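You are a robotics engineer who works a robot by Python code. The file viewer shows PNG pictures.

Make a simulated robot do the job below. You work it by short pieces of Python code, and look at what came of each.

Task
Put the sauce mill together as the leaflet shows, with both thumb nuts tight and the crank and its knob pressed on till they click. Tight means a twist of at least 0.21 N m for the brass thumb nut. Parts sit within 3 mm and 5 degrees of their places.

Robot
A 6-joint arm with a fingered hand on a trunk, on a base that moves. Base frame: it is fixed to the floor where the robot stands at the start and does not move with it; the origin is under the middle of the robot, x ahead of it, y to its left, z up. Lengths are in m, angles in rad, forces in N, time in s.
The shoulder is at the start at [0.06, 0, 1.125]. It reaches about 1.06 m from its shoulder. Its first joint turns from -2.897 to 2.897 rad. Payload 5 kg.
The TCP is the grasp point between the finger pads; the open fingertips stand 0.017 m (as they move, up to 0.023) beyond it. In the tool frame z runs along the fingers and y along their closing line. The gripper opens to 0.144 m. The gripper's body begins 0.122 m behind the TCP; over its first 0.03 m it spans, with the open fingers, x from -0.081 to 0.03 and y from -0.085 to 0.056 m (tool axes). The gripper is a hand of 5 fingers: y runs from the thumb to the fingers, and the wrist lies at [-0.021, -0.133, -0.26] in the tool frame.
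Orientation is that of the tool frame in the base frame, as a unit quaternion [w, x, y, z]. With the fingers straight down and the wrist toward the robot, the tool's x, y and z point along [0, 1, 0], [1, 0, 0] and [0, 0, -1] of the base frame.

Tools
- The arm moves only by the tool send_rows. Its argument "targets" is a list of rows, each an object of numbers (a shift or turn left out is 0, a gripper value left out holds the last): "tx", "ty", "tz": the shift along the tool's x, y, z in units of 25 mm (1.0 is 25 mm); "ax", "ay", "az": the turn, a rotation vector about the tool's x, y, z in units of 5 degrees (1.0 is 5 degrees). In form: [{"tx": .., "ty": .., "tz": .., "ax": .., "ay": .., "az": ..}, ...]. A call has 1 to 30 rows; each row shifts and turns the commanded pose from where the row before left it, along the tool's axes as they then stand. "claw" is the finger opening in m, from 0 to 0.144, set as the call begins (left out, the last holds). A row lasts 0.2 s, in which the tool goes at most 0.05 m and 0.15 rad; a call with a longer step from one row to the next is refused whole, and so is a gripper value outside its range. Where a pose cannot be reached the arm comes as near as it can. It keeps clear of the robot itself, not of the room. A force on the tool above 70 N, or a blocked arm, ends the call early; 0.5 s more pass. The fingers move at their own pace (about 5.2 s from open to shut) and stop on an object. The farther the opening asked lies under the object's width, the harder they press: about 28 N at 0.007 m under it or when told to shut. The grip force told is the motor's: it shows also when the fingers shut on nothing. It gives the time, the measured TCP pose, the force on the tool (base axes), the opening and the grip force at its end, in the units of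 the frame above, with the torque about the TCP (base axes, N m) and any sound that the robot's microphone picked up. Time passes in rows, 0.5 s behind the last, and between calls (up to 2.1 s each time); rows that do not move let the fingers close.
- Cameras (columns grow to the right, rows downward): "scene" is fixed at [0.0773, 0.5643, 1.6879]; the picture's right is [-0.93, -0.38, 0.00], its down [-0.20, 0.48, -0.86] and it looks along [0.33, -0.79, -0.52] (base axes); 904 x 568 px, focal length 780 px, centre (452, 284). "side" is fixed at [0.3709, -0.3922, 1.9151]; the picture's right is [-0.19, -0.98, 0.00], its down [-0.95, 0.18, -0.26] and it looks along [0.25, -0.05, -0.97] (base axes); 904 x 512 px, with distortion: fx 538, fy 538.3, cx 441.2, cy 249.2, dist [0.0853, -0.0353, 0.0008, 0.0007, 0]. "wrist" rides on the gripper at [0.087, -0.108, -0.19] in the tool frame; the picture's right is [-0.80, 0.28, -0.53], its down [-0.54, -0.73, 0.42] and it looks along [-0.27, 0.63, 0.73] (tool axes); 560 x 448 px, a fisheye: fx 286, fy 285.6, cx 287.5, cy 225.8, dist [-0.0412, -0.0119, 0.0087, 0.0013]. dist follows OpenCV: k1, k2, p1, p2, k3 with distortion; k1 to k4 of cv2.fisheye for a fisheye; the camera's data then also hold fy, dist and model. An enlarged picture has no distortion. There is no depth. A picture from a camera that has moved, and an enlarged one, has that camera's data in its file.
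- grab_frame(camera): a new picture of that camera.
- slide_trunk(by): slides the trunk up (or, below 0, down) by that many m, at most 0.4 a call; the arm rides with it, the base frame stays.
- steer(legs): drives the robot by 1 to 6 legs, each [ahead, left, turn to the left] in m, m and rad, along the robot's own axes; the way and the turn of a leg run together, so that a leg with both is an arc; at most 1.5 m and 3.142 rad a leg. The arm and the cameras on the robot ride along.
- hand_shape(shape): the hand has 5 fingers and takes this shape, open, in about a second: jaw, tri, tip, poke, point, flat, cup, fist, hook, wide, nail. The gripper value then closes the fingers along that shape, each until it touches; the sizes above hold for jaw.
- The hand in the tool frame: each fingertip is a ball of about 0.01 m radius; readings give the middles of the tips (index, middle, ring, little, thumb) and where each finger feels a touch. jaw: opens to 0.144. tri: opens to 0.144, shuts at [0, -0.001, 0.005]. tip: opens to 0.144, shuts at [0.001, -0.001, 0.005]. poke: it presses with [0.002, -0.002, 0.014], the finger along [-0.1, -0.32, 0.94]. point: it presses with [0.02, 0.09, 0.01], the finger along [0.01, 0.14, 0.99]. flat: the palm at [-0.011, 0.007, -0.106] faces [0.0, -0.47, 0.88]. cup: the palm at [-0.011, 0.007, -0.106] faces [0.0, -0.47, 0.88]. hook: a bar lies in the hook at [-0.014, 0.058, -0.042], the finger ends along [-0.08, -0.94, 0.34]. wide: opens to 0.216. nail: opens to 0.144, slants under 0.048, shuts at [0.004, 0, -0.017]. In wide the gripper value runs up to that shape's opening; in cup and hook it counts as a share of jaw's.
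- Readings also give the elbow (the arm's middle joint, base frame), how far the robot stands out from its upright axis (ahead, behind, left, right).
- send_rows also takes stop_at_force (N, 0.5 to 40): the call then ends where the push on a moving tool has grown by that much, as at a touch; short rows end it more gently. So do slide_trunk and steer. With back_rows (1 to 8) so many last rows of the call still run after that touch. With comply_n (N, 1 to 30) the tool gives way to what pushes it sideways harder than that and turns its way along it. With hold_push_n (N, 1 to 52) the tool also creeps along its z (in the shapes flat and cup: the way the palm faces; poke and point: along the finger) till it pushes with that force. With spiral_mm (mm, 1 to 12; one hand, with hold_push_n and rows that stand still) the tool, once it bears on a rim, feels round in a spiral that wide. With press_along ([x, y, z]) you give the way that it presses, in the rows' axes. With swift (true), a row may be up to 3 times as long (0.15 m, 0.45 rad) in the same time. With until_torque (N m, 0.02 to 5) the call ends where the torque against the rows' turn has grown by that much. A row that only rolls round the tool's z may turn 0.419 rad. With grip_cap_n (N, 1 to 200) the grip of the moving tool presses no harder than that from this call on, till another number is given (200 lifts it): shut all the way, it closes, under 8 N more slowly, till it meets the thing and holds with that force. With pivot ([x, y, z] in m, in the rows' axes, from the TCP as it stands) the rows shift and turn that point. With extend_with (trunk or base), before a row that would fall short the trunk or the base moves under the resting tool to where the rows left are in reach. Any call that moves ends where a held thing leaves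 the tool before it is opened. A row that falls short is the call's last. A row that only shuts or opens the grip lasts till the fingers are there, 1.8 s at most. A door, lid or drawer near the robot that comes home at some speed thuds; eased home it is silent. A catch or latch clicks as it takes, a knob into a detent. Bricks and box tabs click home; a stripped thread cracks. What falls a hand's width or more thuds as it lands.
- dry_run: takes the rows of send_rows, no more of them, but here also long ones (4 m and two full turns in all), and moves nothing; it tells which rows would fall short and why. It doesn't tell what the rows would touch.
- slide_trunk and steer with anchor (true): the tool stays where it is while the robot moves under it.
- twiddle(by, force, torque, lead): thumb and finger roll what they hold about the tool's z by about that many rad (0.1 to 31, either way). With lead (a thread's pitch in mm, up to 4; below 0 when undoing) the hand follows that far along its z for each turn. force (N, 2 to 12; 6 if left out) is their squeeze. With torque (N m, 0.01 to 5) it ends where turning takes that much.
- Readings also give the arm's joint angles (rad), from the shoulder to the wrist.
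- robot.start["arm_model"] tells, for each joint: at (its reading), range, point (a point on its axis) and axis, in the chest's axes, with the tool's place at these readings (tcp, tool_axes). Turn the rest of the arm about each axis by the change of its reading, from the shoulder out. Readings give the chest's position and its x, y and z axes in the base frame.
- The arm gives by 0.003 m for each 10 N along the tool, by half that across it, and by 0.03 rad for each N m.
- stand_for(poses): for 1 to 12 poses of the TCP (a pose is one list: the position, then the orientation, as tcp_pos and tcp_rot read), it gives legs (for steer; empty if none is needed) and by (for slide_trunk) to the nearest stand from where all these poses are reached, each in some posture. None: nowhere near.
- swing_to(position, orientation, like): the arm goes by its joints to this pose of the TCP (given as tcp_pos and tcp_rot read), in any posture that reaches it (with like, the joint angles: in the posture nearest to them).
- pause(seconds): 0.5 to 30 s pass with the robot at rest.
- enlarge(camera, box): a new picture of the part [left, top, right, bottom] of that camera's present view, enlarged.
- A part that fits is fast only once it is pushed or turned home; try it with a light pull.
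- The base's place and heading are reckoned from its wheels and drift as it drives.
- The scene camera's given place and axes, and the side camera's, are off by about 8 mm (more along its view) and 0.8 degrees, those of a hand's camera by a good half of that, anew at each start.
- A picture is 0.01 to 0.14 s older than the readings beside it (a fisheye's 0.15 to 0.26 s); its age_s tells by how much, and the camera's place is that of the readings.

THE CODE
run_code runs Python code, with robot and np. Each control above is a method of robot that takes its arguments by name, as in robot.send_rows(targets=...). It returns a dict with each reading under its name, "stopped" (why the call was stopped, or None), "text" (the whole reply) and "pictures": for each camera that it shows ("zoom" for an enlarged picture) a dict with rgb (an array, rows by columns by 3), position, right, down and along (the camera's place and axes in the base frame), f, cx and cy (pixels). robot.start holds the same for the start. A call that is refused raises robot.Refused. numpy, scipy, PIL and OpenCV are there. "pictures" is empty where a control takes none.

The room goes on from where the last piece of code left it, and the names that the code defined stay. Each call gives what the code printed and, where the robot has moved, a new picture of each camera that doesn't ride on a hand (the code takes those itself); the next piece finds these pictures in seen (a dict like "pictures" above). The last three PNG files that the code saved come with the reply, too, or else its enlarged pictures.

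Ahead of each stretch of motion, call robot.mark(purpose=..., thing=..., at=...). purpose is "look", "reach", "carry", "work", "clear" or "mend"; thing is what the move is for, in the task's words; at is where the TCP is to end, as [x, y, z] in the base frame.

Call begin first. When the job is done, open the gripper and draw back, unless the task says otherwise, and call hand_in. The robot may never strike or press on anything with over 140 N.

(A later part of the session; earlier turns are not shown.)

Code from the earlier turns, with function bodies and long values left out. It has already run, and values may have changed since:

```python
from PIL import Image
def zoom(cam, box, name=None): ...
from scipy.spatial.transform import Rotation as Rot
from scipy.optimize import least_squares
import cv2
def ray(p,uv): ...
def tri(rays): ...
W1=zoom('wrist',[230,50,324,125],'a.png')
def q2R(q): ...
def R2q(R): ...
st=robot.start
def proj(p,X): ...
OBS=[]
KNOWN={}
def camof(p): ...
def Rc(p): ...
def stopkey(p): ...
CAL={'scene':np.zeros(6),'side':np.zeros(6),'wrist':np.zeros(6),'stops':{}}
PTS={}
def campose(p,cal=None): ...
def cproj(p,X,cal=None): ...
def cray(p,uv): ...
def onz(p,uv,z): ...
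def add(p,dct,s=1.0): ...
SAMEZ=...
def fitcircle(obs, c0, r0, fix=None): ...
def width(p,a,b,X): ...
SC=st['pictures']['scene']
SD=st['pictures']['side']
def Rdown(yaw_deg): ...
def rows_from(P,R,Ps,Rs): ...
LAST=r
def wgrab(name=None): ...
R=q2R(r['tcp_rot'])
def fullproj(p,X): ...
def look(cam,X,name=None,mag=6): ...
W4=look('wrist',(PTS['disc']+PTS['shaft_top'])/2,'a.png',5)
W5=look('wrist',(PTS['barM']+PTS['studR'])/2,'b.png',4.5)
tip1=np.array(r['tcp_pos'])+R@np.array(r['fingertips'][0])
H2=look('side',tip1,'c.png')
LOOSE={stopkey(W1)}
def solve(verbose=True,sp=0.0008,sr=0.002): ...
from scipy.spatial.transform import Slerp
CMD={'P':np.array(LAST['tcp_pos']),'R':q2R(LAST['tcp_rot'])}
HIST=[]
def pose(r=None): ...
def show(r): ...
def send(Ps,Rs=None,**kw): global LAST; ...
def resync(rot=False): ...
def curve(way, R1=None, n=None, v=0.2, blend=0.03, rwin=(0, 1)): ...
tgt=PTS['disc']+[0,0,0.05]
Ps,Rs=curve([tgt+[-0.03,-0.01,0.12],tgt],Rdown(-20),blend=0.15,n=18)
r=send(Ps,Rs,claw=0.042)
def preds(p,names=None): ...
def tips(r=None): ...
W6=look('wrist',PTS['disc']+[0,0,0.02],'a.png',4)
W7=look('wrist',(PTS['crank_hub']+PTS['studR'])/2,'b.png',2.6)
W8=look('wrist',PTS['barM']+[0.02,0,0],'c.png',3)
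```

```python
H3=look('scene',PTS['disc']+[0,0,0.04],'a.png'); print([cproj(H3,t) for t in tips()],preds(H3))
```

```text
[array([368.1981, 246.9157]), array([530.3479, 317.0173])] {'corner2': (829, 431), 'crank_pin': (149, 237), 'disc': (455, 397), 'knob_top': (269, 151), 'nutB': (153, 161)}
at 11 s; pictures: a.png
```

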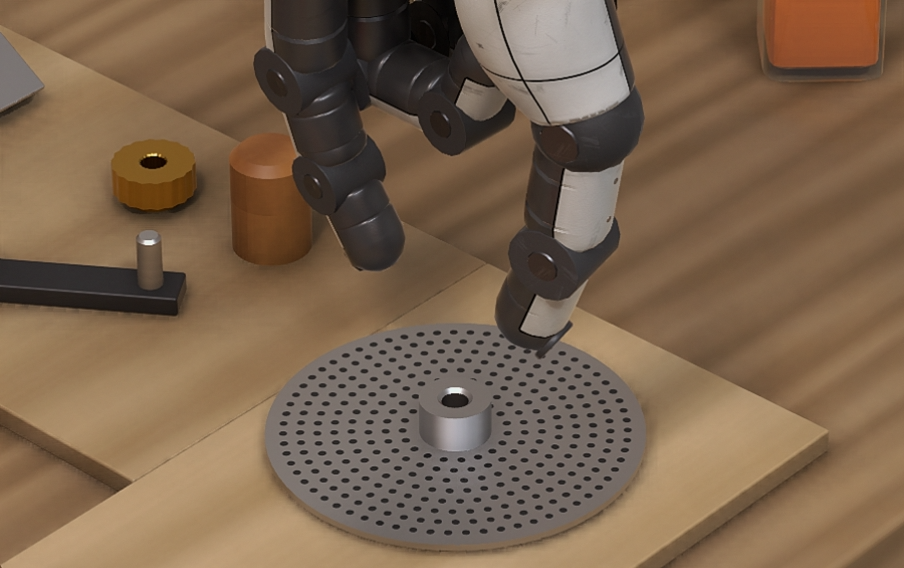

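```python
add(W6,{'disc':(262.5,278.5)},1); add(W6,{'idx2':(377,124)},3); add(W6,{'thb2':(296,362)},5)
add(H3,{'idx2':(374,240),'thb2':(530,314)},2.5); add(H3,{'disc':(455,397),'crank_pin':(148.5,237),'nutB':(153,161)})
add(W7,{'boltR':(160,427.5),'crank_hub':(315.5,463.5),'crank_pin':(336,537),'shaft_top':(456,371),'spring':(24.5,469),'studR':(275,205)})
add(W8,{'barL':(149.5,393),'barM':(279,466.5),'barR':(381,523.5),'boltL':(288,335),'boltR':(435.5,440.5),'nutA':(242.5,390.5),'studL':(298.5,152),'studR':(491.5,330),'peg':(98,425.5)})
KNOWN['idx2']=(tips()[0],0.0012); KNOWN['thb2']=(tips()[1],0.0012)
solve()
P,R=pose(); print(R.T@(W6['position']-P))
AM=st['arm_model']
def fk(q):
    T=np.eye(4)
    for i in range(7):
        ax=np.array(AM['axis'][i])
        if not ax.any(): continue
        Ri=Rot.from_rotvec(ax/np.linalg.norm(ax)*(q[i]-AM['at'][i])).as_matrix(); p=np.array(AM['point'][i])
        Ti=np.eye(4);Ti[:3,:3]=Ri;Ti[:3,3]=p-Ri@p; T=T@Ti
    return T[:3,:3]@np.array(AM['tcp'])+T[:3,3], T[:3,:3]@np.array(AM['tool_axes']).T
def ik(P,R,q0,dz=0):
    ch=np.array(LAST['chest position'])+[0,0,dz]; A=np.array(LAST['chest axes']).T
    def res(x):
        p,r=fk(np.insert(x,2,0)); return np.r_[A@p+ch-P,0.3*Rot.from_matrix(A@r@R.T).as_rotvec(),1e-4*(x-np.delete(q0,2))]
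    s=least_squares(res,np.delete(q0,2)); return np.insert(s.x,2,0),np.linalg.norm(s.fun[:6])
q=np.array(LAST['joint angles']); print(ik(P,R,q))
C=(PTS['studL']+PTS['studR'])/2
for dz in (0,-0.15):
  for nm,X,y in [('disc',PTS['disc'],-20),('bowl',C-[0,0,.06],-20),('over',C+[0,0,.08],-20),('rotor',PTS['shaft_top'],-20),('spring',PTS['spring'],-20),('spring+',PTS['spring']+[0,0,.1],-20),('bar',PTS['barM'],-20),('bar+',PTS['barM']+[0,0,.1],-20),('nutA',PTS['nutA'],-20),('sL',PTS['studL'],-20),('sR',PTS['studR'],-20),('nutB',PTS['nutB'],-20),('crank',PTS['crank_hub'],-76),('knob',PTS['knob_top'],-20)]:
    print(dz,nm,*ik(X,Rdown(y),q,dz))
```

```text
scene [ 0.0002  0.0023  0.0031  0.0049 -0.0031  0.0099]
side [ 0.0006  0.0008 -0.0058 -0.0021  0.0043  0.0016]
wrist [-0.0006  0.0005  0.0021 -0.0124  0.0003 -0.0018]
stop [ 0.0073 -0.3744  1.3562] [-0.0002 -0.0026  0.0001  0.      0.0002 -0.0008]
stop [ 0.0295 -0.5852  1.3569] [-0.0003 -0.0002  0.     -0.0004  0.0004 -0.    ]
stop [ 0.0295 -0.5852  1.3569] [ 0.     -0.0003 -0.0001 -0.0004  0.0006 -0.0006]
stop [ 0.4415 -0.4021  1.1041] [ 0.0004  0.0005 -0.0002  0.0001 -0.0003  0.0002]
barL [ 0.6148 -0.2255  0.8547] sd [1.4 1.6 1.5] maxerr 0.3 
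barM [ 0.5825 -0.3139  0.8547] sd [1.2 1.5 1.5] maxerr 0.5 
barR [ 0.5502 -0.4023  0.8548] sd [1.1 1.4 1.5] maxerr 0.7 
boltL [ 0.7549 -0.2572  0.8475] sd [1.5 1.7 1.5] maxerr 0.4 
boltR [ 0.6887 -0.4356  0.8475] sd [1.3 1.5 1.5] maxerr 0.6 
corner1 [ 0.682  -0.2337  0.8474] sd [1.4 1.7 1.5] maxerr 1.8 
corner2 [ 0.4088 -0.5698  0.8473] sd [1.1 1.5 1.5] maxerr 2.0 
corner3 [ 0.7741 -0.7051  0.8474] sd [1.5 1.7 1.5] maxerr 0.5 
crank_hub [ 0.6933 -0.5434  0.8693] sd [1.2 1.5 1.5] maxerr 1.2 
crank_pin [ 0.6309 -0.558   0.8728] sd [1.1 1.4 1.5] maxerr 1.1 
disc [ 0.5131 -0.5235  0.8638] sd [1.  1.3 1.4] maxerr 0.8 
hole [ 0.6278 -0.7526  0.8549] sd [1.3 1.6 1.6] maxerr 0.6 
idx0 [ 0.1972 -0.4543  1.1633] sd [1.4 3.6 2.2] maxerr 0.2 [-0.0007 -0.0008  0.0014]
idx1 [ 0.2211 -0.6711  1.162 ] sd [1.2 1.3 1.5] maxerr 2.6 [ 0.001   0.0016 -0.0007]
idx2 [ 0.5425 -0.5304  0.9091] sd [1.  1.1 1. ] maxerr 2.1 [-0.0009 -0.0009  0.0006]
knob_top [ 0.6086 -0.6027  0.884 ] sd [1.2 1.5 1.6] maxerr 1.7 
nutA [ 0.6429 -0.2683  0.8626] sd [1.3 1.6 1.5] maxerr 1.1 
nutB [ 0.6559 -0.6143  0.8625] sd [1.2 1.5 1.5] maxerr 0.4 
peg [ 0.5736 -0.2251  0.8594] sd [1.3 1.6 1.5] maxerr 0.9 
shaft_top [ 0.7458 -0.6092  0.9557] sd [1.3 1.5 1.5] maxerr 0.9 
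spring [ 0.6015 -0.3766  0.8766] sd [1.1 1.4 1.5] maxerr 1.0 
studL [ 0.7883 -0.2701  0.988 ] sd [1.5 1.7 1.5] maxerr 1.2 
studR [ 0.7228 -0.4467  0.988 ] sd [1.2 1.5 1.5] maxerr 0.8 
thb2 [ 0.4833 -0.5087  0.9106] sd [0.9 1.  1. ] maxerr 1.6 [ 0.      0.0003 -0.0001]
[ 0.0857 -0.1096 -0.19  ]
(array([ 0.7592,  0.2323,  0.    ,  2.2012,  1.0957,  0.3061, -1.5705]), np.float64(3.313748896270161e-09))
0 disc [ 0.7684  0.3476  0.      2.2091  1.575   0.2858 -2.0596] 2.3660659250714078e-07
0 bowl [ 0.227   0.5225  0.      1.7173 -0.3627  0.3114  0.297 ] 5.960917444790592e-07
0 over [ 0.2271  0.3577  0.      1.5894 -0.3074  0.6452  0.0556] 2.7879562771447843e-07
0 rotor [ 0.6155  0.7329  0.      1.2946  0.1793  0.5883 -0.6523] 2.2136583692943227e-07
0 spring [ 0.3527  0.3111  0.      2.2174 -0.0162 -0.0385  0.0357] 3.980794990839622e-06
0 spring+ [ 0.3529  0.1041  0.      2.1715 -0.0592  0.2537 -0.068 ] 6.398086333507249e-07
0 bar [ 0.2135  0.2965  0.      2.3269  0.6354 -0.1719 -0.4325] 5.729418320418413e-07
0 bar+ [ 0.2137  0.0565  0.      2.2954  2.6774 -0.1955 -2.4741] 7.724160554063064e-07
0 nutA [ 0.0804  0.3791  0.      2.1619  1.4479 -0.1899 -1.131 ] 7.35373998611694e-08
0 sL [ 0.0644  0.4906  0.      1.6012 -0.5326  0.5266  0.4603] 3.9820099970533453e-07
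0 sR [ 0.397   0.4281  0.      1.6961 -0.0333  0.4309 -0.2147] 3.306982322518882e-07
0 nutB [ 0.7112  0.691   0.      1.6269  0.722   0.3442 -1.1634] 1.6610969410205148e-07
0 crank [ 0.3616  0.7136  0.      1.5653  2.4357 -0.7877 -1.2893] 1.871382230874389e-07
0 knob [ 0.7519  0.5584  0.      1.7908  0.8329  0.3465 -1.31  ] 1.1090008648635532e-07
-0.15 disc [ 0.7688  0.0517  0.      2.1278  0.4961  0.5001 -1.0441] 1.3945643739483723e-07
-0.15 bowl [ 0.2271  0.35    0.      1.575  -0.3095  0.6709  0.0429] 2.6925789213623905e-07
-0.15 over [ 0.2273  0.31    0.      1.2871 -0.3792  1.0573 -0.1249] 2.07105976733937e-07
-0.15 rotor [ 0.6157  0.6285  0.      1.0914 -0.0278  0.9381 -0.6139] 2.2498608752080048e-07
-0.15 spring [ 0.353   0.0258  0.      2.1215 -0.0986  0.4023 -0.1045] 4.1931864859386675e-07
-0.15 spring+ [ 0.3531 -0.076   0.      1.9717 -0.1774  0.6957 -0.1812] 2.604259724393632e-07
-0.15 bar [ 0.2138 -0.0362  0.      2.2512 -0.373   0.3424  0.3   ] 6.317071465771656e-07
-0.15 bar+ [ 0.2139 -0.1602  0.      2.1104 -0.3224  0.6437  0.0799] 3.3614199148182274e-07
-0.15 nutA [ 0.0807  0.0918  0.      2.0833 -0.5667  0.4318  0.5399] 5.476092101057055e-07
-0.15 sL [ 0.0645  0.3761  0.      1.3902 -0.483   0.8904  0.1796] 2.336452376649566e-07
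-0.15 sR [ 0.3972  0.3039  0.      1.4898 -0.1704  0.817  -0.2812] 2.06136901103408e-07
-0.15 nutB [ 0.7115  0.4812  0.      1.5516  0.271   0.62   -0.8252] 1.748511706128499e-07
-0.15 crank [ 0.3618  0.5151  0.      1.4817  2.7135 -1.022  -1.5118] 2.1012470434362877e-07
-0.15 knob [ 0.7522  0.3451  0.      1.6948  0.3096  0.631  -0.8979] 1.5526541954240755e-07
at 11 s; pictures: none, as the robot has not moved
```

```python
r=robot.slide_trunk(by=-0.16,anchor=True); LAST=r; show(r)
W9=look('wrist',PTS['disc']+[0,0,0.02],'a.png',4); print(W9['position'],preds(W9),[cproj(W9,t) for t in tips()])
P,R=pose(); print(R.T@(W9['position']-P))
```

```text
t: 13.7 | tcp_pos: [0.5149, -0.5197, 0.916] | tcp_rot: [0.0, 0.818, 0.575, 0.001] | ft_force: [0.1, 0.5, -0.3] | moment: [-0.02, 0.0, 0.03] | grip_width: 0.0424 | grip_force: 0.1 | shape: tip | fingertips: [[0.0001, 0.0298, 0.0053], [-0.0128, -0.005, -0.0674], [-0.0353, -0.0105, -0.0785], [-0.0517, -0.0118, -0.0866], [-0.001, -0.0338, 0.0032]] | joint angles: [0.761, -0.03, 0.0, 2.051, 0.3, 0.658, -0.908] | chest position: [0.02, -0.21, 0.9648]
  meas-cmd mm [1.9 3.6 1. ] rot deg [ 0.07 -0.09  0.21] stopped None
[ 0.4417 -0.4003  1.1067] {'disc': (256, 269), 'knob_top': (505, 6)} [array([369.7496, 112.6101]), array([297.4492, 351.4176])]
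[ 0.0879 -0.1091 -0.1907]
at 14 s; pictures: scene, side, a.png
```

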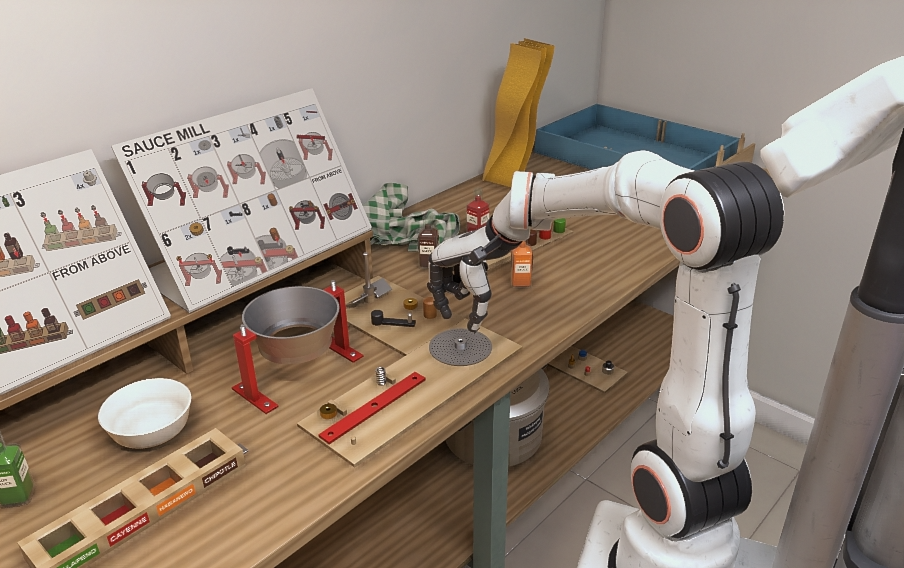

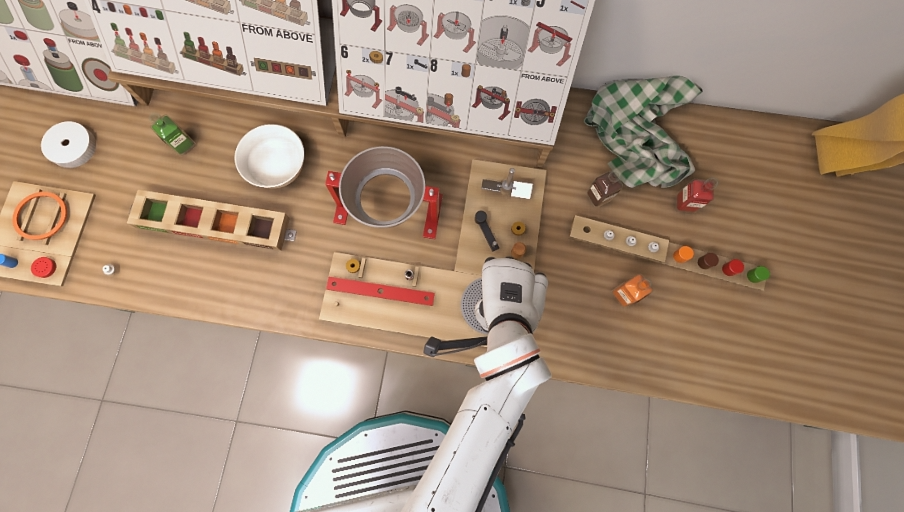

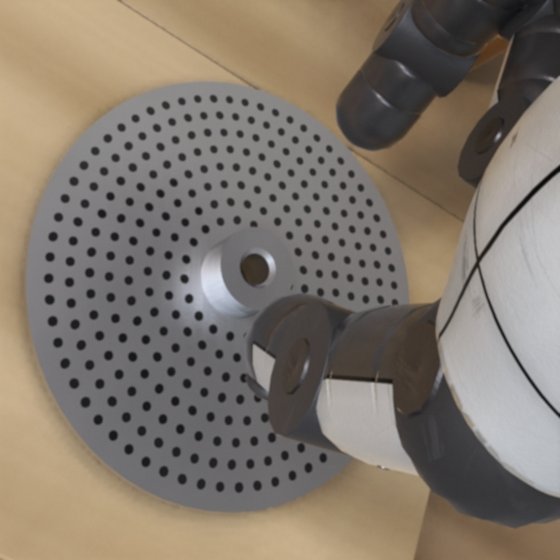

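```python
H4=look('scene',PTS['disc']+[0,0,0.04])
def match(pa,uv,pb,uvb=None,h=25,s=40):
    u,v=map(int,uv); T=pa['rgb'][v-h:v+h,u-h:u+h]
    if uvb is None: uvb=(uv[0]-pa['cx']+pb['cx'],uv[1]-pa['cy']+pb['cy'])
    ub,vb=map(int,uvb); l,t=max(ub-h-s,0),max(vb-h-s,0)
    m=cv2.matchTemplate(np.ascontiguousarray(pb['rgb'][t:vb+h+s,l:ub+h+s]),np.ascontiguousarray(T),cv2.TM_CCOEFF_NORMED)
    j,i=np.unravel_index(m.argmax(),m.shape)
    def sub(a,b,c): return 0.5*(a-c)/(a-2*b+c)
    di=sub(*m[j,i-1:i+2]) if 0<i<m.shape[1]-1 else 0; dj=sub(*m[j-1:j+2,i]) if 0<j<m.shape[0]-1 else 0
    return np.array([l+i+h+di+uv[0]-u,t+j+h+dj+uv[1]-v]),m.max()
for n,uv in (('idx2',(374,240)),('thb2',(540,262))):
    m,sc=match(H3,uv,H4); print(m-np.array([uv[0]-H3['cx']+H4['cx'],uv[1]-H3['cy']+H4['cy']]),sc)
print([cproj(H4,t)-cproj(H4,PTS[n]) for t,n in zip(tips(),('idx2','thb2'))])
```

```text
[-1.2779 -3.1111] 0.98304284
[-1.2    -2.8073] 0.9849215
[array([-2.3124, -3.6575]), array([ 2.2704, -6.6514])]
at 14 s; pictures: 052_zoom.png
```

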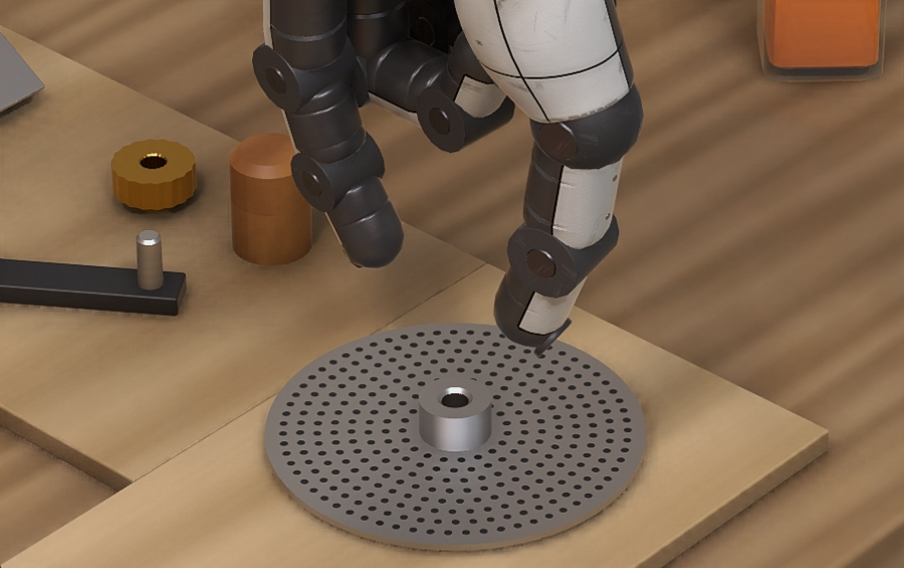

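```python
CMD['P']=np.array([0.5148,-0.5194,0.9155]); CMD['R']=Rdown(-19.8)
GC=np.array([-0.0002,-0.0014,0])
tgt=PTS['disc']-CMD['R']@GC; tgt[2]=0.8664
robot.mark(purpose='reach',thing='sieve disc',at=list(map(float,tgt)))
Ps,Rs=curve([tgt+[0,0,0.02],tgt],blend=0.012,n=7)
r=send(Ps,Rs,claw=0.032)
Wa=look('wrist',PTS['disc'],'a.png',5); Ha=look('scene',PTS['disc']+[0,0,0.01],'b.png')
print(preds(Wa),[cproj(Wa,t) for t in tips()],[cproj(Ha,t) for t in tips()])
```

```text
t: 15.4 | tcp_pos: [0.5143, -0.523, 0.8688] | tcp_rot: [-0.001, 0.818, 0.576, 0.001] | ft_force: [0.8, -0.4, 5.1] | moment: [0.02, 0.03, -0.01] | grip_width: 0.0328 | grip_force: 0.1 | shape: tip | fingertips: [[0.0002, 0.0253, 0.0053], [-0.0116, -0.0056, -0.0669], [-0.0353, -0.0097, -0.0785], [-0.0523, -0.0125, -0.0882], [0.0002, -0.0268, 0.0039]] | touch: [[0.0039, 0.0275, 0.0162], -, -, -, [0.0061, -0.0321, 0.017]] | joint angles: [0.77, 0.035, 0.0, 2.107, 0.447, 0.541, -1.014] | joints allow a turn about the tool's z of: [0.0, -1.745] | chest position: [0.0199, -0.21, 0.965]
  meas-cmd mm [-0.2  0.7  2.4] rot deg [ 0.16 -0.03  0.1 ] stopped None
{'disc': (284, 265)} [array([320.0348, 142.4999]), array([236.2048, 397.2493])] [array([388.3144, 288.37  ]), array([517.3355, 349.5354])]
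at 15 s; pictures: scene, side, a.png, b.png
```

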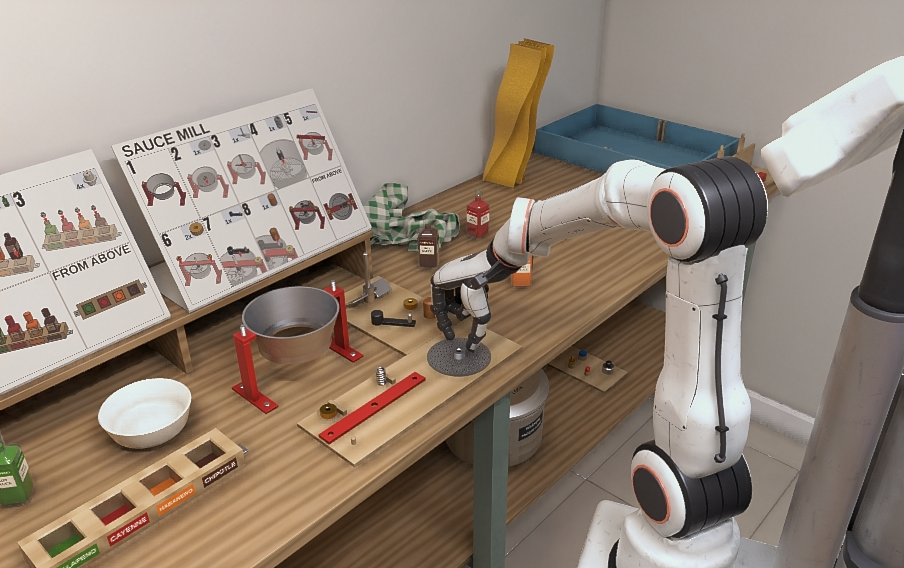

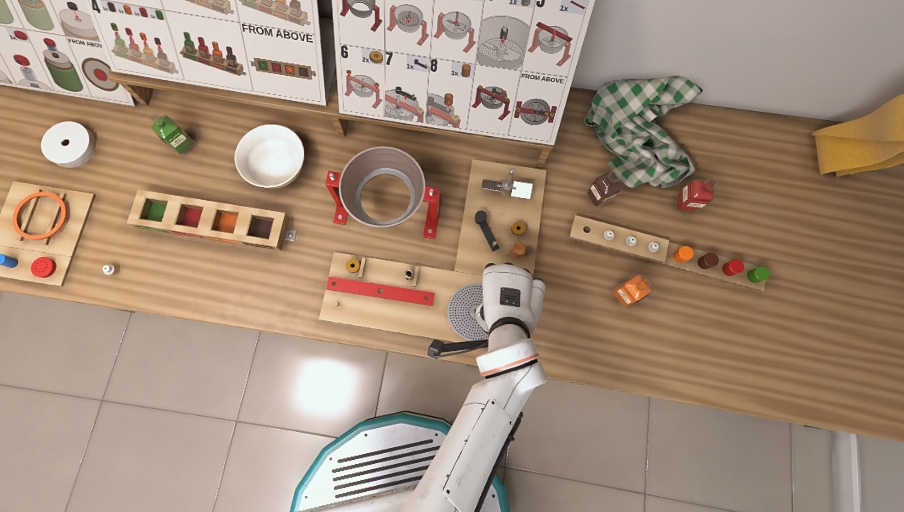

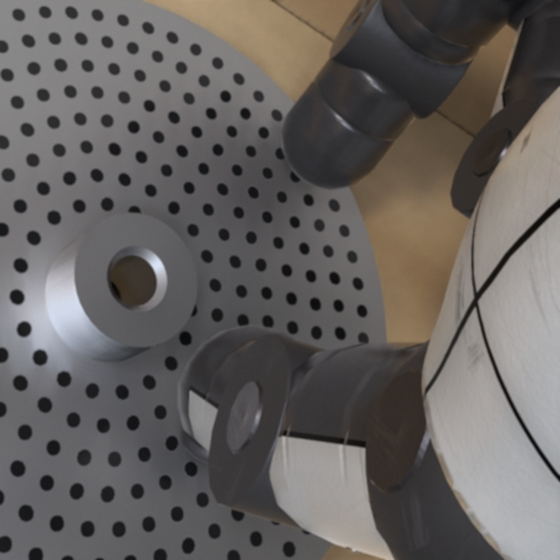

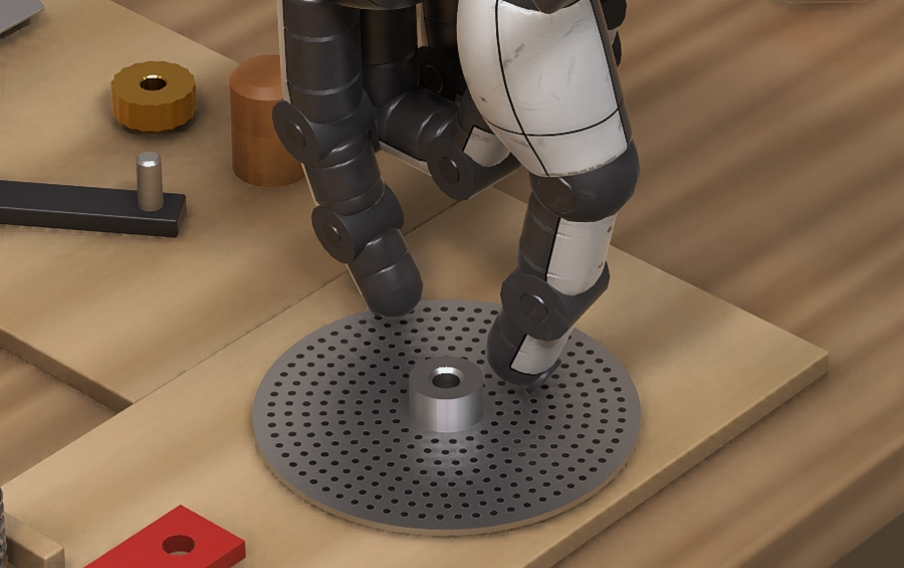

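```python
Wb=look('wrist',PTS['disc']+[0.005,0.015,0],'a.png',3); Hb=look('scene',PTS['disc']+[0,0,0.01],'b.png'); Tb=look('side',PTS['disc'],'c.png')
X,e=tri([cray(Wa,(137,278.5)),cray(Ha,(446,377.5))]); print(X,e,CMD['R'].T@(X-PTS['disc']))
print(match(Ha,(446,378),Hb))
```

```text
[ 0.5059 -0.496   0.8623] [np.float64(0.00079041119544394), np.float64(0.0007904111954440664)] [ 0.0233 -0.0161  0.0014]
(array([446.0026, 378.0138]), np.float32(0.999608))
at 15 s; pictures: a.png, b.png, c.png
```

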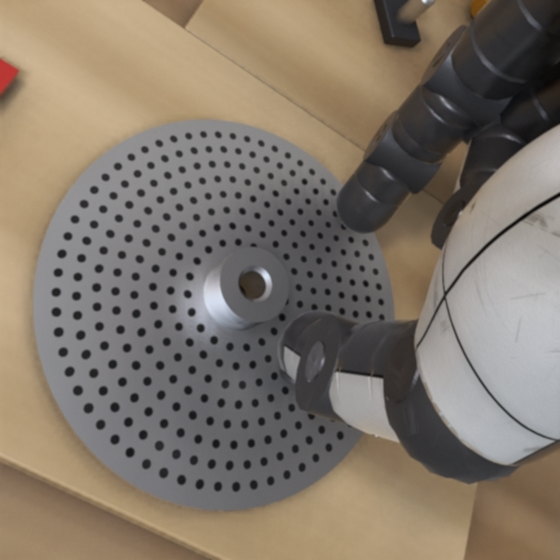

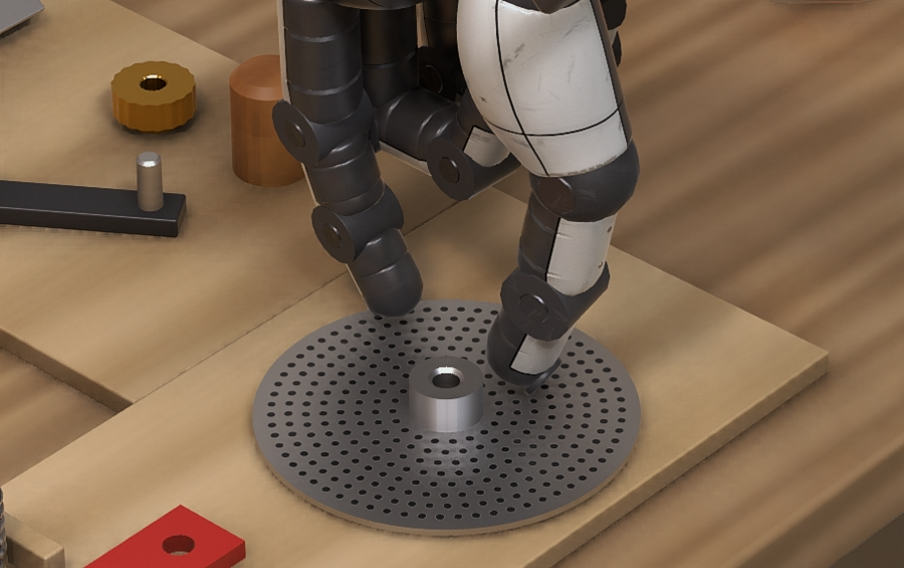

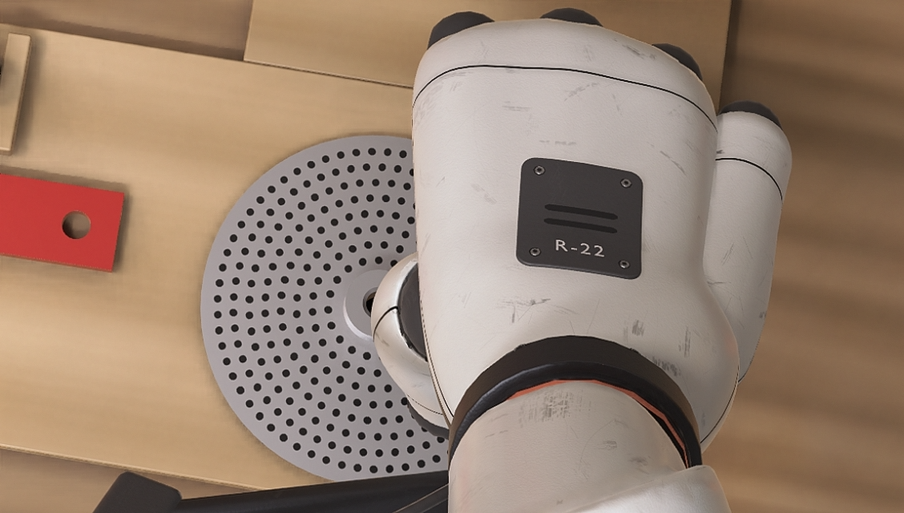

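```python
D2=onz(Ha,(446,377.5),PTS['disc'][2]); D2w=onz(Wa,(137,278.5),PTS['disc'][2])
c,e=fitcircle([(Tb,[(201,310),(378,135.5),(330,474.5)]),(Hb,[(252,414),(641,414),(446,300),(446,529)])],D2,0.058)
print(D2,D2w,c,e)
D2[:2]=c[:2]
tgt=D2-CMD['R']@GC; tgt[2]=0.8692
robot.mark(purpose='mend',thing='sieve disc',at=list(map(float,tgt)))
Rt=CMD['R']; P=CMD['P']
Ps,Rs=curve([P+[0,0,0.010],P+Rt@[0.004,-0.014,-0.012],tgt+[0,0,0.007],tgt],blend=0.006,n=10)
r=send(Ps,Rs)
Wa=look('wrist',D2,'a.png',5); Ha=look('scene',D2+[0,0,0.01],'b.png')
print(cproj(Wa,D2),cproj(Ha,D2),[cproj(Wa,t) for t in tips()],[cproj(Ha,t) for t in tips()])
```

```text
[ 0.5044 -0.4942  0.8638] [ 0.5063 -0.4953  0.8638] [ 0.5048 -0.4948  0.8511  0.0578] 0.0007
t: 17.9 | tcp_pos: [0.506, -0.4953, 0.8679] | tcp_rot: [-0.002, 0.818, 0.575, 0.002] | ft_force: [0.0, -1.1, -0.2] | moment: [0.04, 0.0, 0.0] | grip_width: 0.0372 | grip_force: 0.0 | shape: tip | fingertips: [[0.0061, 0.0247, 0.0045], [-0.017, -0.0052, -0.0663], [-0.0353, -0.0097, -0.0785], [-0.0523, -0.0125, -0.0882], [0.0002, -0.0268, 0.0039]] | joint angles: [0.731, -0.033, 0.0, 2.178, 0.419, 0.518, -0.948] | joints allow a turn about the tool's z of: [0.0, -1.745] | chest position: [0.02, -0.21, 0.9648]
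  meas-cmd mm [-0.2 -0.2 -1.3] rot deg [ 0.32 -0.06  0.01] stopped None
[284.4898 262.6808] [457.4401 315.8978] [array([298.8629, 128.7636]), array([238.6965, 394.5299])] [array([379.1545, 292.2728]), array([521.8019, 348.752 ])]
at 18 s; pictures: scene, side, a.png, b.png
```

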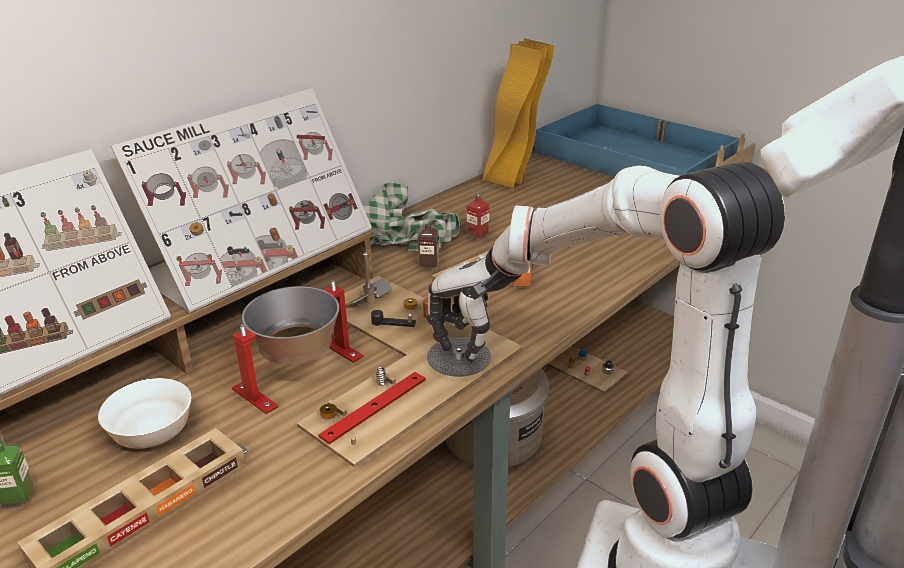

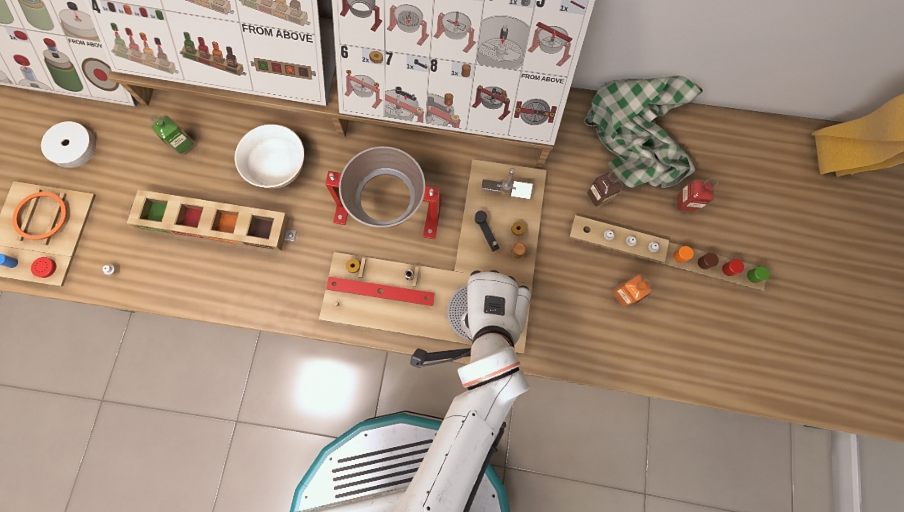

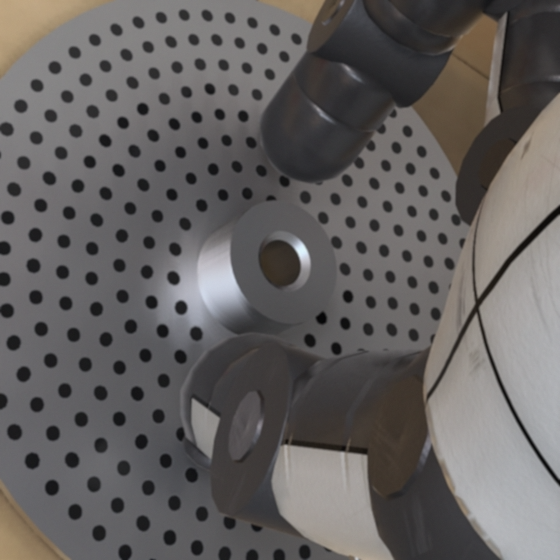

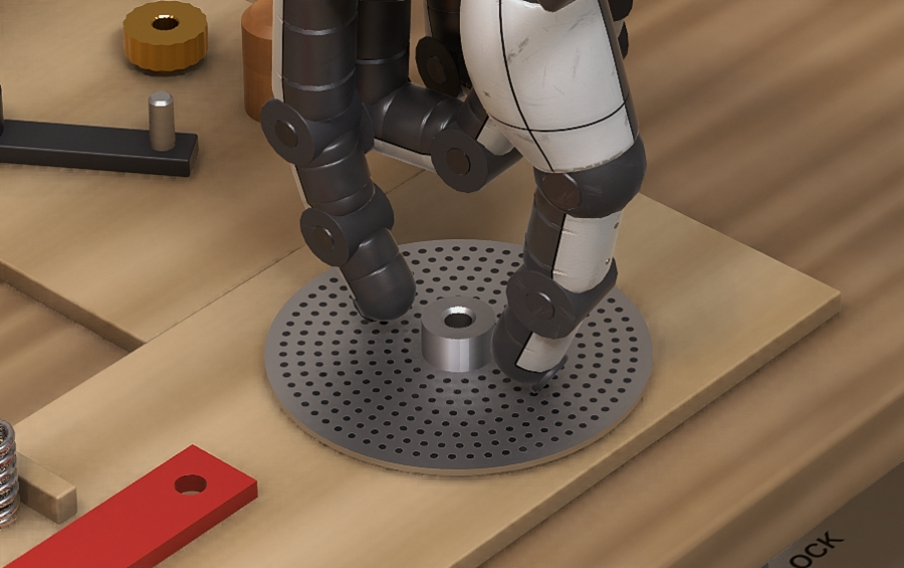

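```python
for i in range(3):
    r=robot.pause(seconds=0.5+0.07*i); print(r['t'],r['tcp_pos'],r['grip_width'],r['fingertips'],r.get('touch'),r['ft_force'])
LAST=r; print(r['text'])
```

```text
18.4 [0.506, -0.4954, 0.868] 0.0385 [[0.0089, 0.0255, 0.0044], [-0.0187, -0.0048, -0.0666], [-0.0353, -0.0097, -0.0785], [-0.0523, -0.0125, -0.0882], [0.0002, -0.0268, 0.0039]] None [-0.6, 0.1, -0.1]
19.1 [0.5061, -0.4954, 0.8681] 0.0358 [[0.0095, 0.0264, 0.0063], [-0.0199, -0.0051, -0.0675], [-0.0358, -0.0103, -0.0781], [-0.0523, -0.0125, -0.0882], [0.0002, -0.0268, 0.0039]] None [0.5, -0.7, 0.3]
19.7 [0.5061, -0.4954, 0.8681] 0.0392 [[0.0087, 0.0262, 0.0049], [-0.0199, -0.0051, -0.0675], [-0.0358, -0.0103, -0.0781], [-0.0523, -0.0125, -0.0882], [0.0002, -0.0268, 0.0039]] None [0.4, -0.3, 0.3]
t: 19.7
tcp_pos: [0.5061, -0.4954, 0.8681]
tcp_rot: [-0.002, 0.818, 0.575, 0.002]
ft_force: [0.4, -0.3, 0.3]
mean force: [-0.07, -0.1, -0.08]
moment: [0.05, -0.02, -0.01]
grip_width: 0.0392
grip_force: 0.1
shape: tip
fingertips: [[0.0087, 0.0262, 0.0049], [-0.0199, -0.0051, -0.0675], [-0.0358, -0.0103, -0.0781], [-0.0523, -0.0125, -0.0882], [0.0002, -0.0268, 0.0039]]
joint angles: [0.731, -0.035, 0.0, 2.178, 0.419, 0.518, -0.948]
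elbow: [0.099, -0.2263, 1.321]
trunk travel left (down, up): [-0.374, 0.216]
robot x, y, heading: [0.0214, -0.2116, 0.006]
stands out: [0.553, 0.319, 0.319, 0.382]
chest position: [0.02, -0.21, 0.9648]
chest axes: [[1.0, 0.0034, -0.0004], [-0.0034, 1.0, 0.0003], [0.0004, -0.0003, 1.0]]
at 20 s; pictures: scene, side
```

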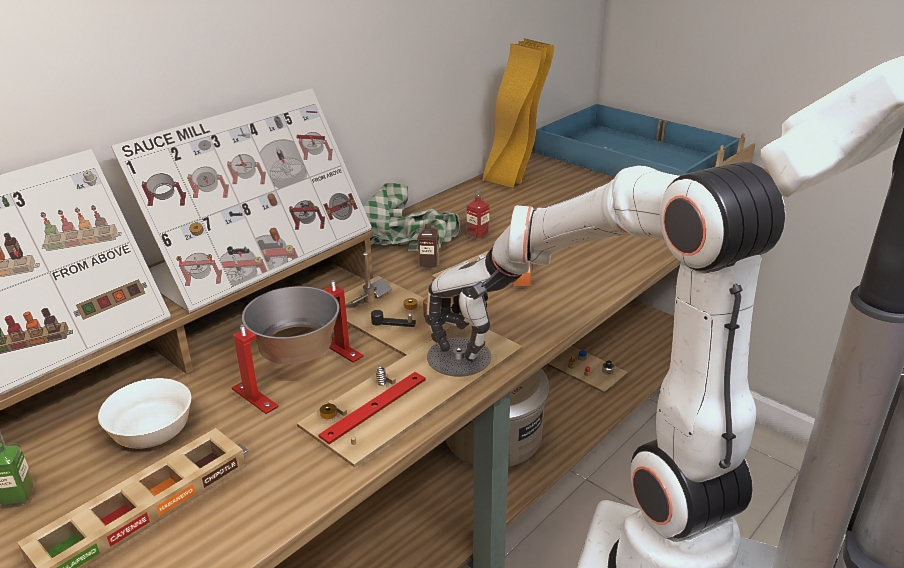

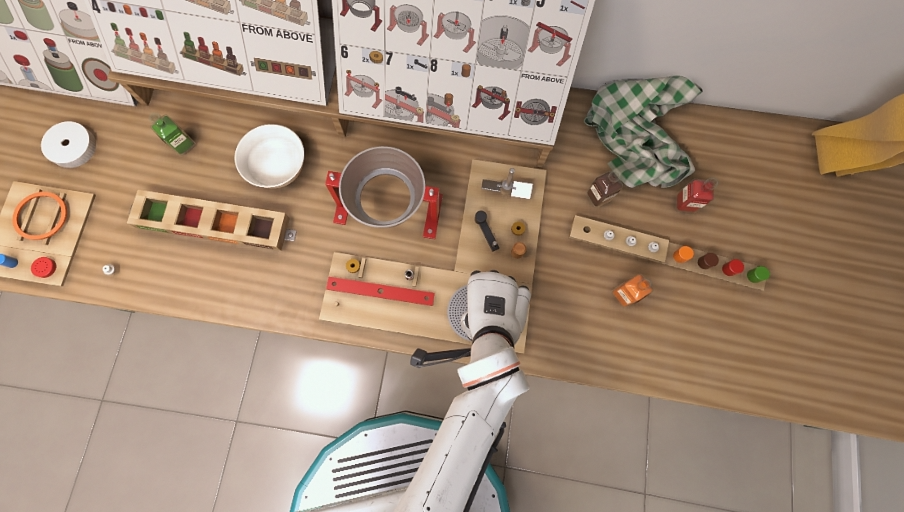

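```python
ims=[]
for i in range(2):
    p=look('scene',D2+[0,0,0.06]); ims.append(p['rgb'][:,226:678])
    r=robot.pause(seconds=0.5); print(r['t'],r['grip_width'],r['fingertips'],r.get('touch'))
LAST=r
Image.fromarray(np.hstack(ims)).save('a.png')
Wa=look('wrist',D2+[0,0,0.02],'b.png',3)
```

```text
22.4 0.0395 [[0.0083, 0.026, 0.0063], [-0.0199, -0.0051, -0.0675], [-0.0369, -0.0103, -0.0779], [-0.0523, -0.0111, -0.0877], [0.0002, -0.0268, 0.0039]] None
23.1 0.0395 [[0.0083, 0.026, 0.0063], [-0.0199, -0.0051, -0.0675], [-0.0369, -0.0103, -0.0779], [-0.0523, -0.0111, -0.0877], [0.0002, -0.0268, 0.0039]] None
at 24 s; pictures: scene, side, a.png, b.png
```

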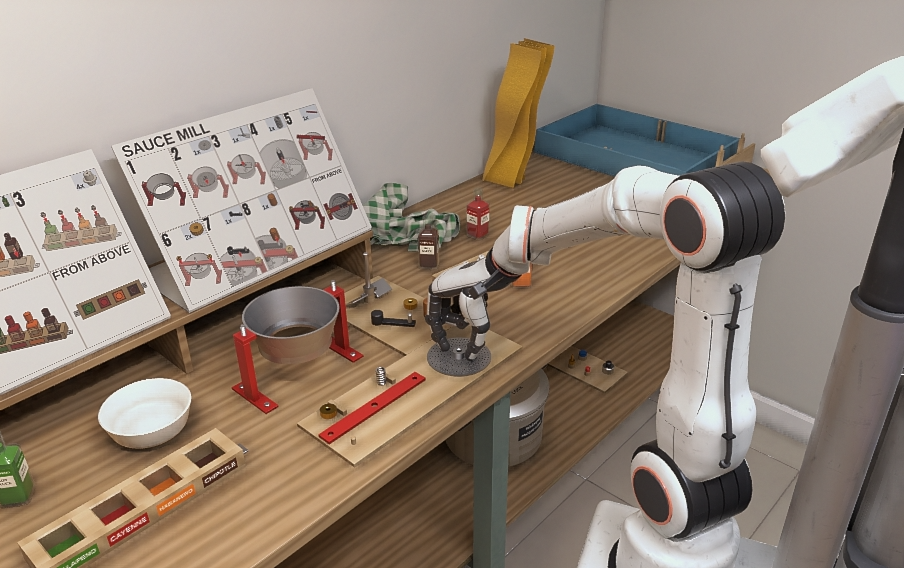

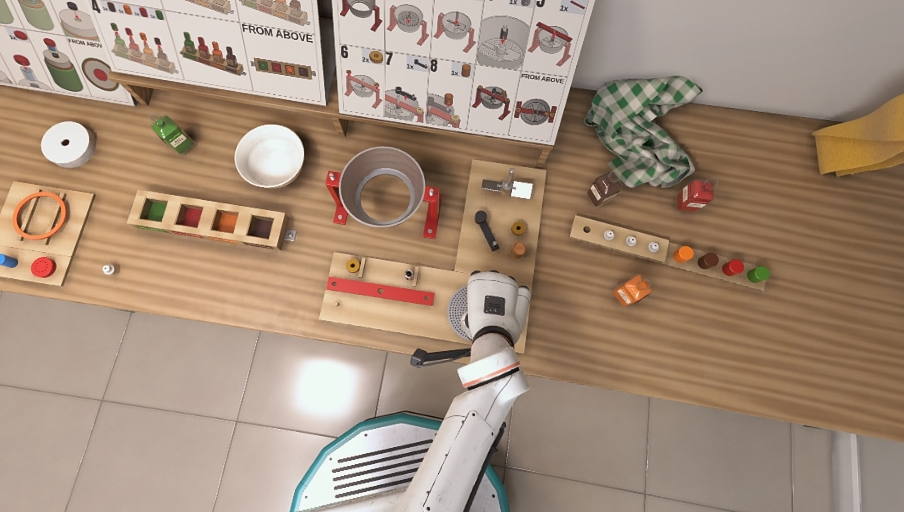

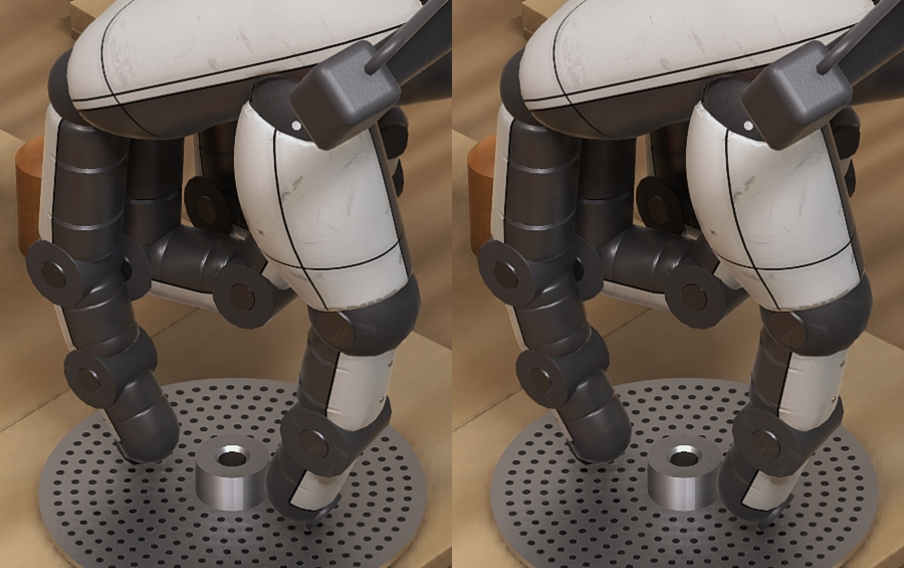

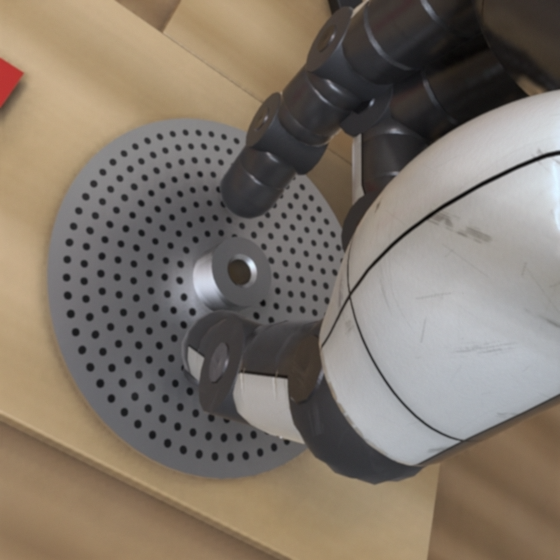

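```python
tgt=CMD['P']+CMD['R']@[-0.002,0,0]
robot.mark(purpose='reach',thing='sieve disc',at=list(map(float,tgt)))
r=send([tgt]*4,claw=0.0,grip_cap_n=10)
Wa=look('wrist',D2,'a.png',5); Ha=look('scene',D2+[0,0,0.01],'b.png')
for i in range(2):
    r=robot.pause(seconds=0.5); print(r['t'],r['grip_width'],r['grip_force'],r['fingertips'],r.get('touch'),r.get('mean force'))
```

```text
t: 24.9 | tcp_pos: [0.5043, -0.4977, 0.8704] | tcp_rot: [-0.002, 0.818, 0.575, 0.002] | ft_force: [-0.6, 0.3, 0.2] | mean force: [0.06, 0.05, 0.45] | moment: [0.0, 0.0, -0.01] | grip_width: 0.0417 | grip_force: 10.2 | shape: tip | fingertips: [[0.0091, 0.0336, 0.0052], [-0.0203, -0.0052, -0.0678], [-0.036, -0.0102, -0.079], [-0.0518, -0.0118, -0.0883], [0.0003, -0.0186, 0.0034]] | touch: [-, -, -, -, [0.001, -0.0083, 0.0059]] | joint angles: [0.738, -0.035, 0.0, 2.18, 0.424, 0.522, -0.96] | joints allow a turn about the tool's z of: [0.0, -1.745] | chest position: [0.02, -0.21, 0.9648]
  meas-cmd mm [-1.2 -0.7  1.2] rot deg [ 0.32 -0.06  0.01] stopped None
25.6 0.0341 9.9 [[0.006, 0.0263, 0.0039], [-0.0166, -0.0068, -0.0785], [-0.0364, -0.0089, -0.0892], [-0.0515, -0.0081, -0.0967], [-0.0005, -0.0109, 0.002]] [[0.0049, 0.0169, 0.0073], None, None, None, [0.0012, -0.0024, 0.0066]] [-0.34, 0.36, 0.05]
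26.1 0.0298 4.8 [[0.0028, 0.026, 0.0038], [-0.014, -0.0048, -0.0829], [-0.0363, -0.0071, -0.0929], [-0.053, -0.0067, -0.1], [-0.0005, -0.0109, 0.002]] [[0.0027, 0.0179, 0.0075], None, None, None, [0.0006, -0.0027, 0.0072]] [0.63, 0.71, 1.58]
at 26 s; pictures: scene, side, a.png, b.png
```

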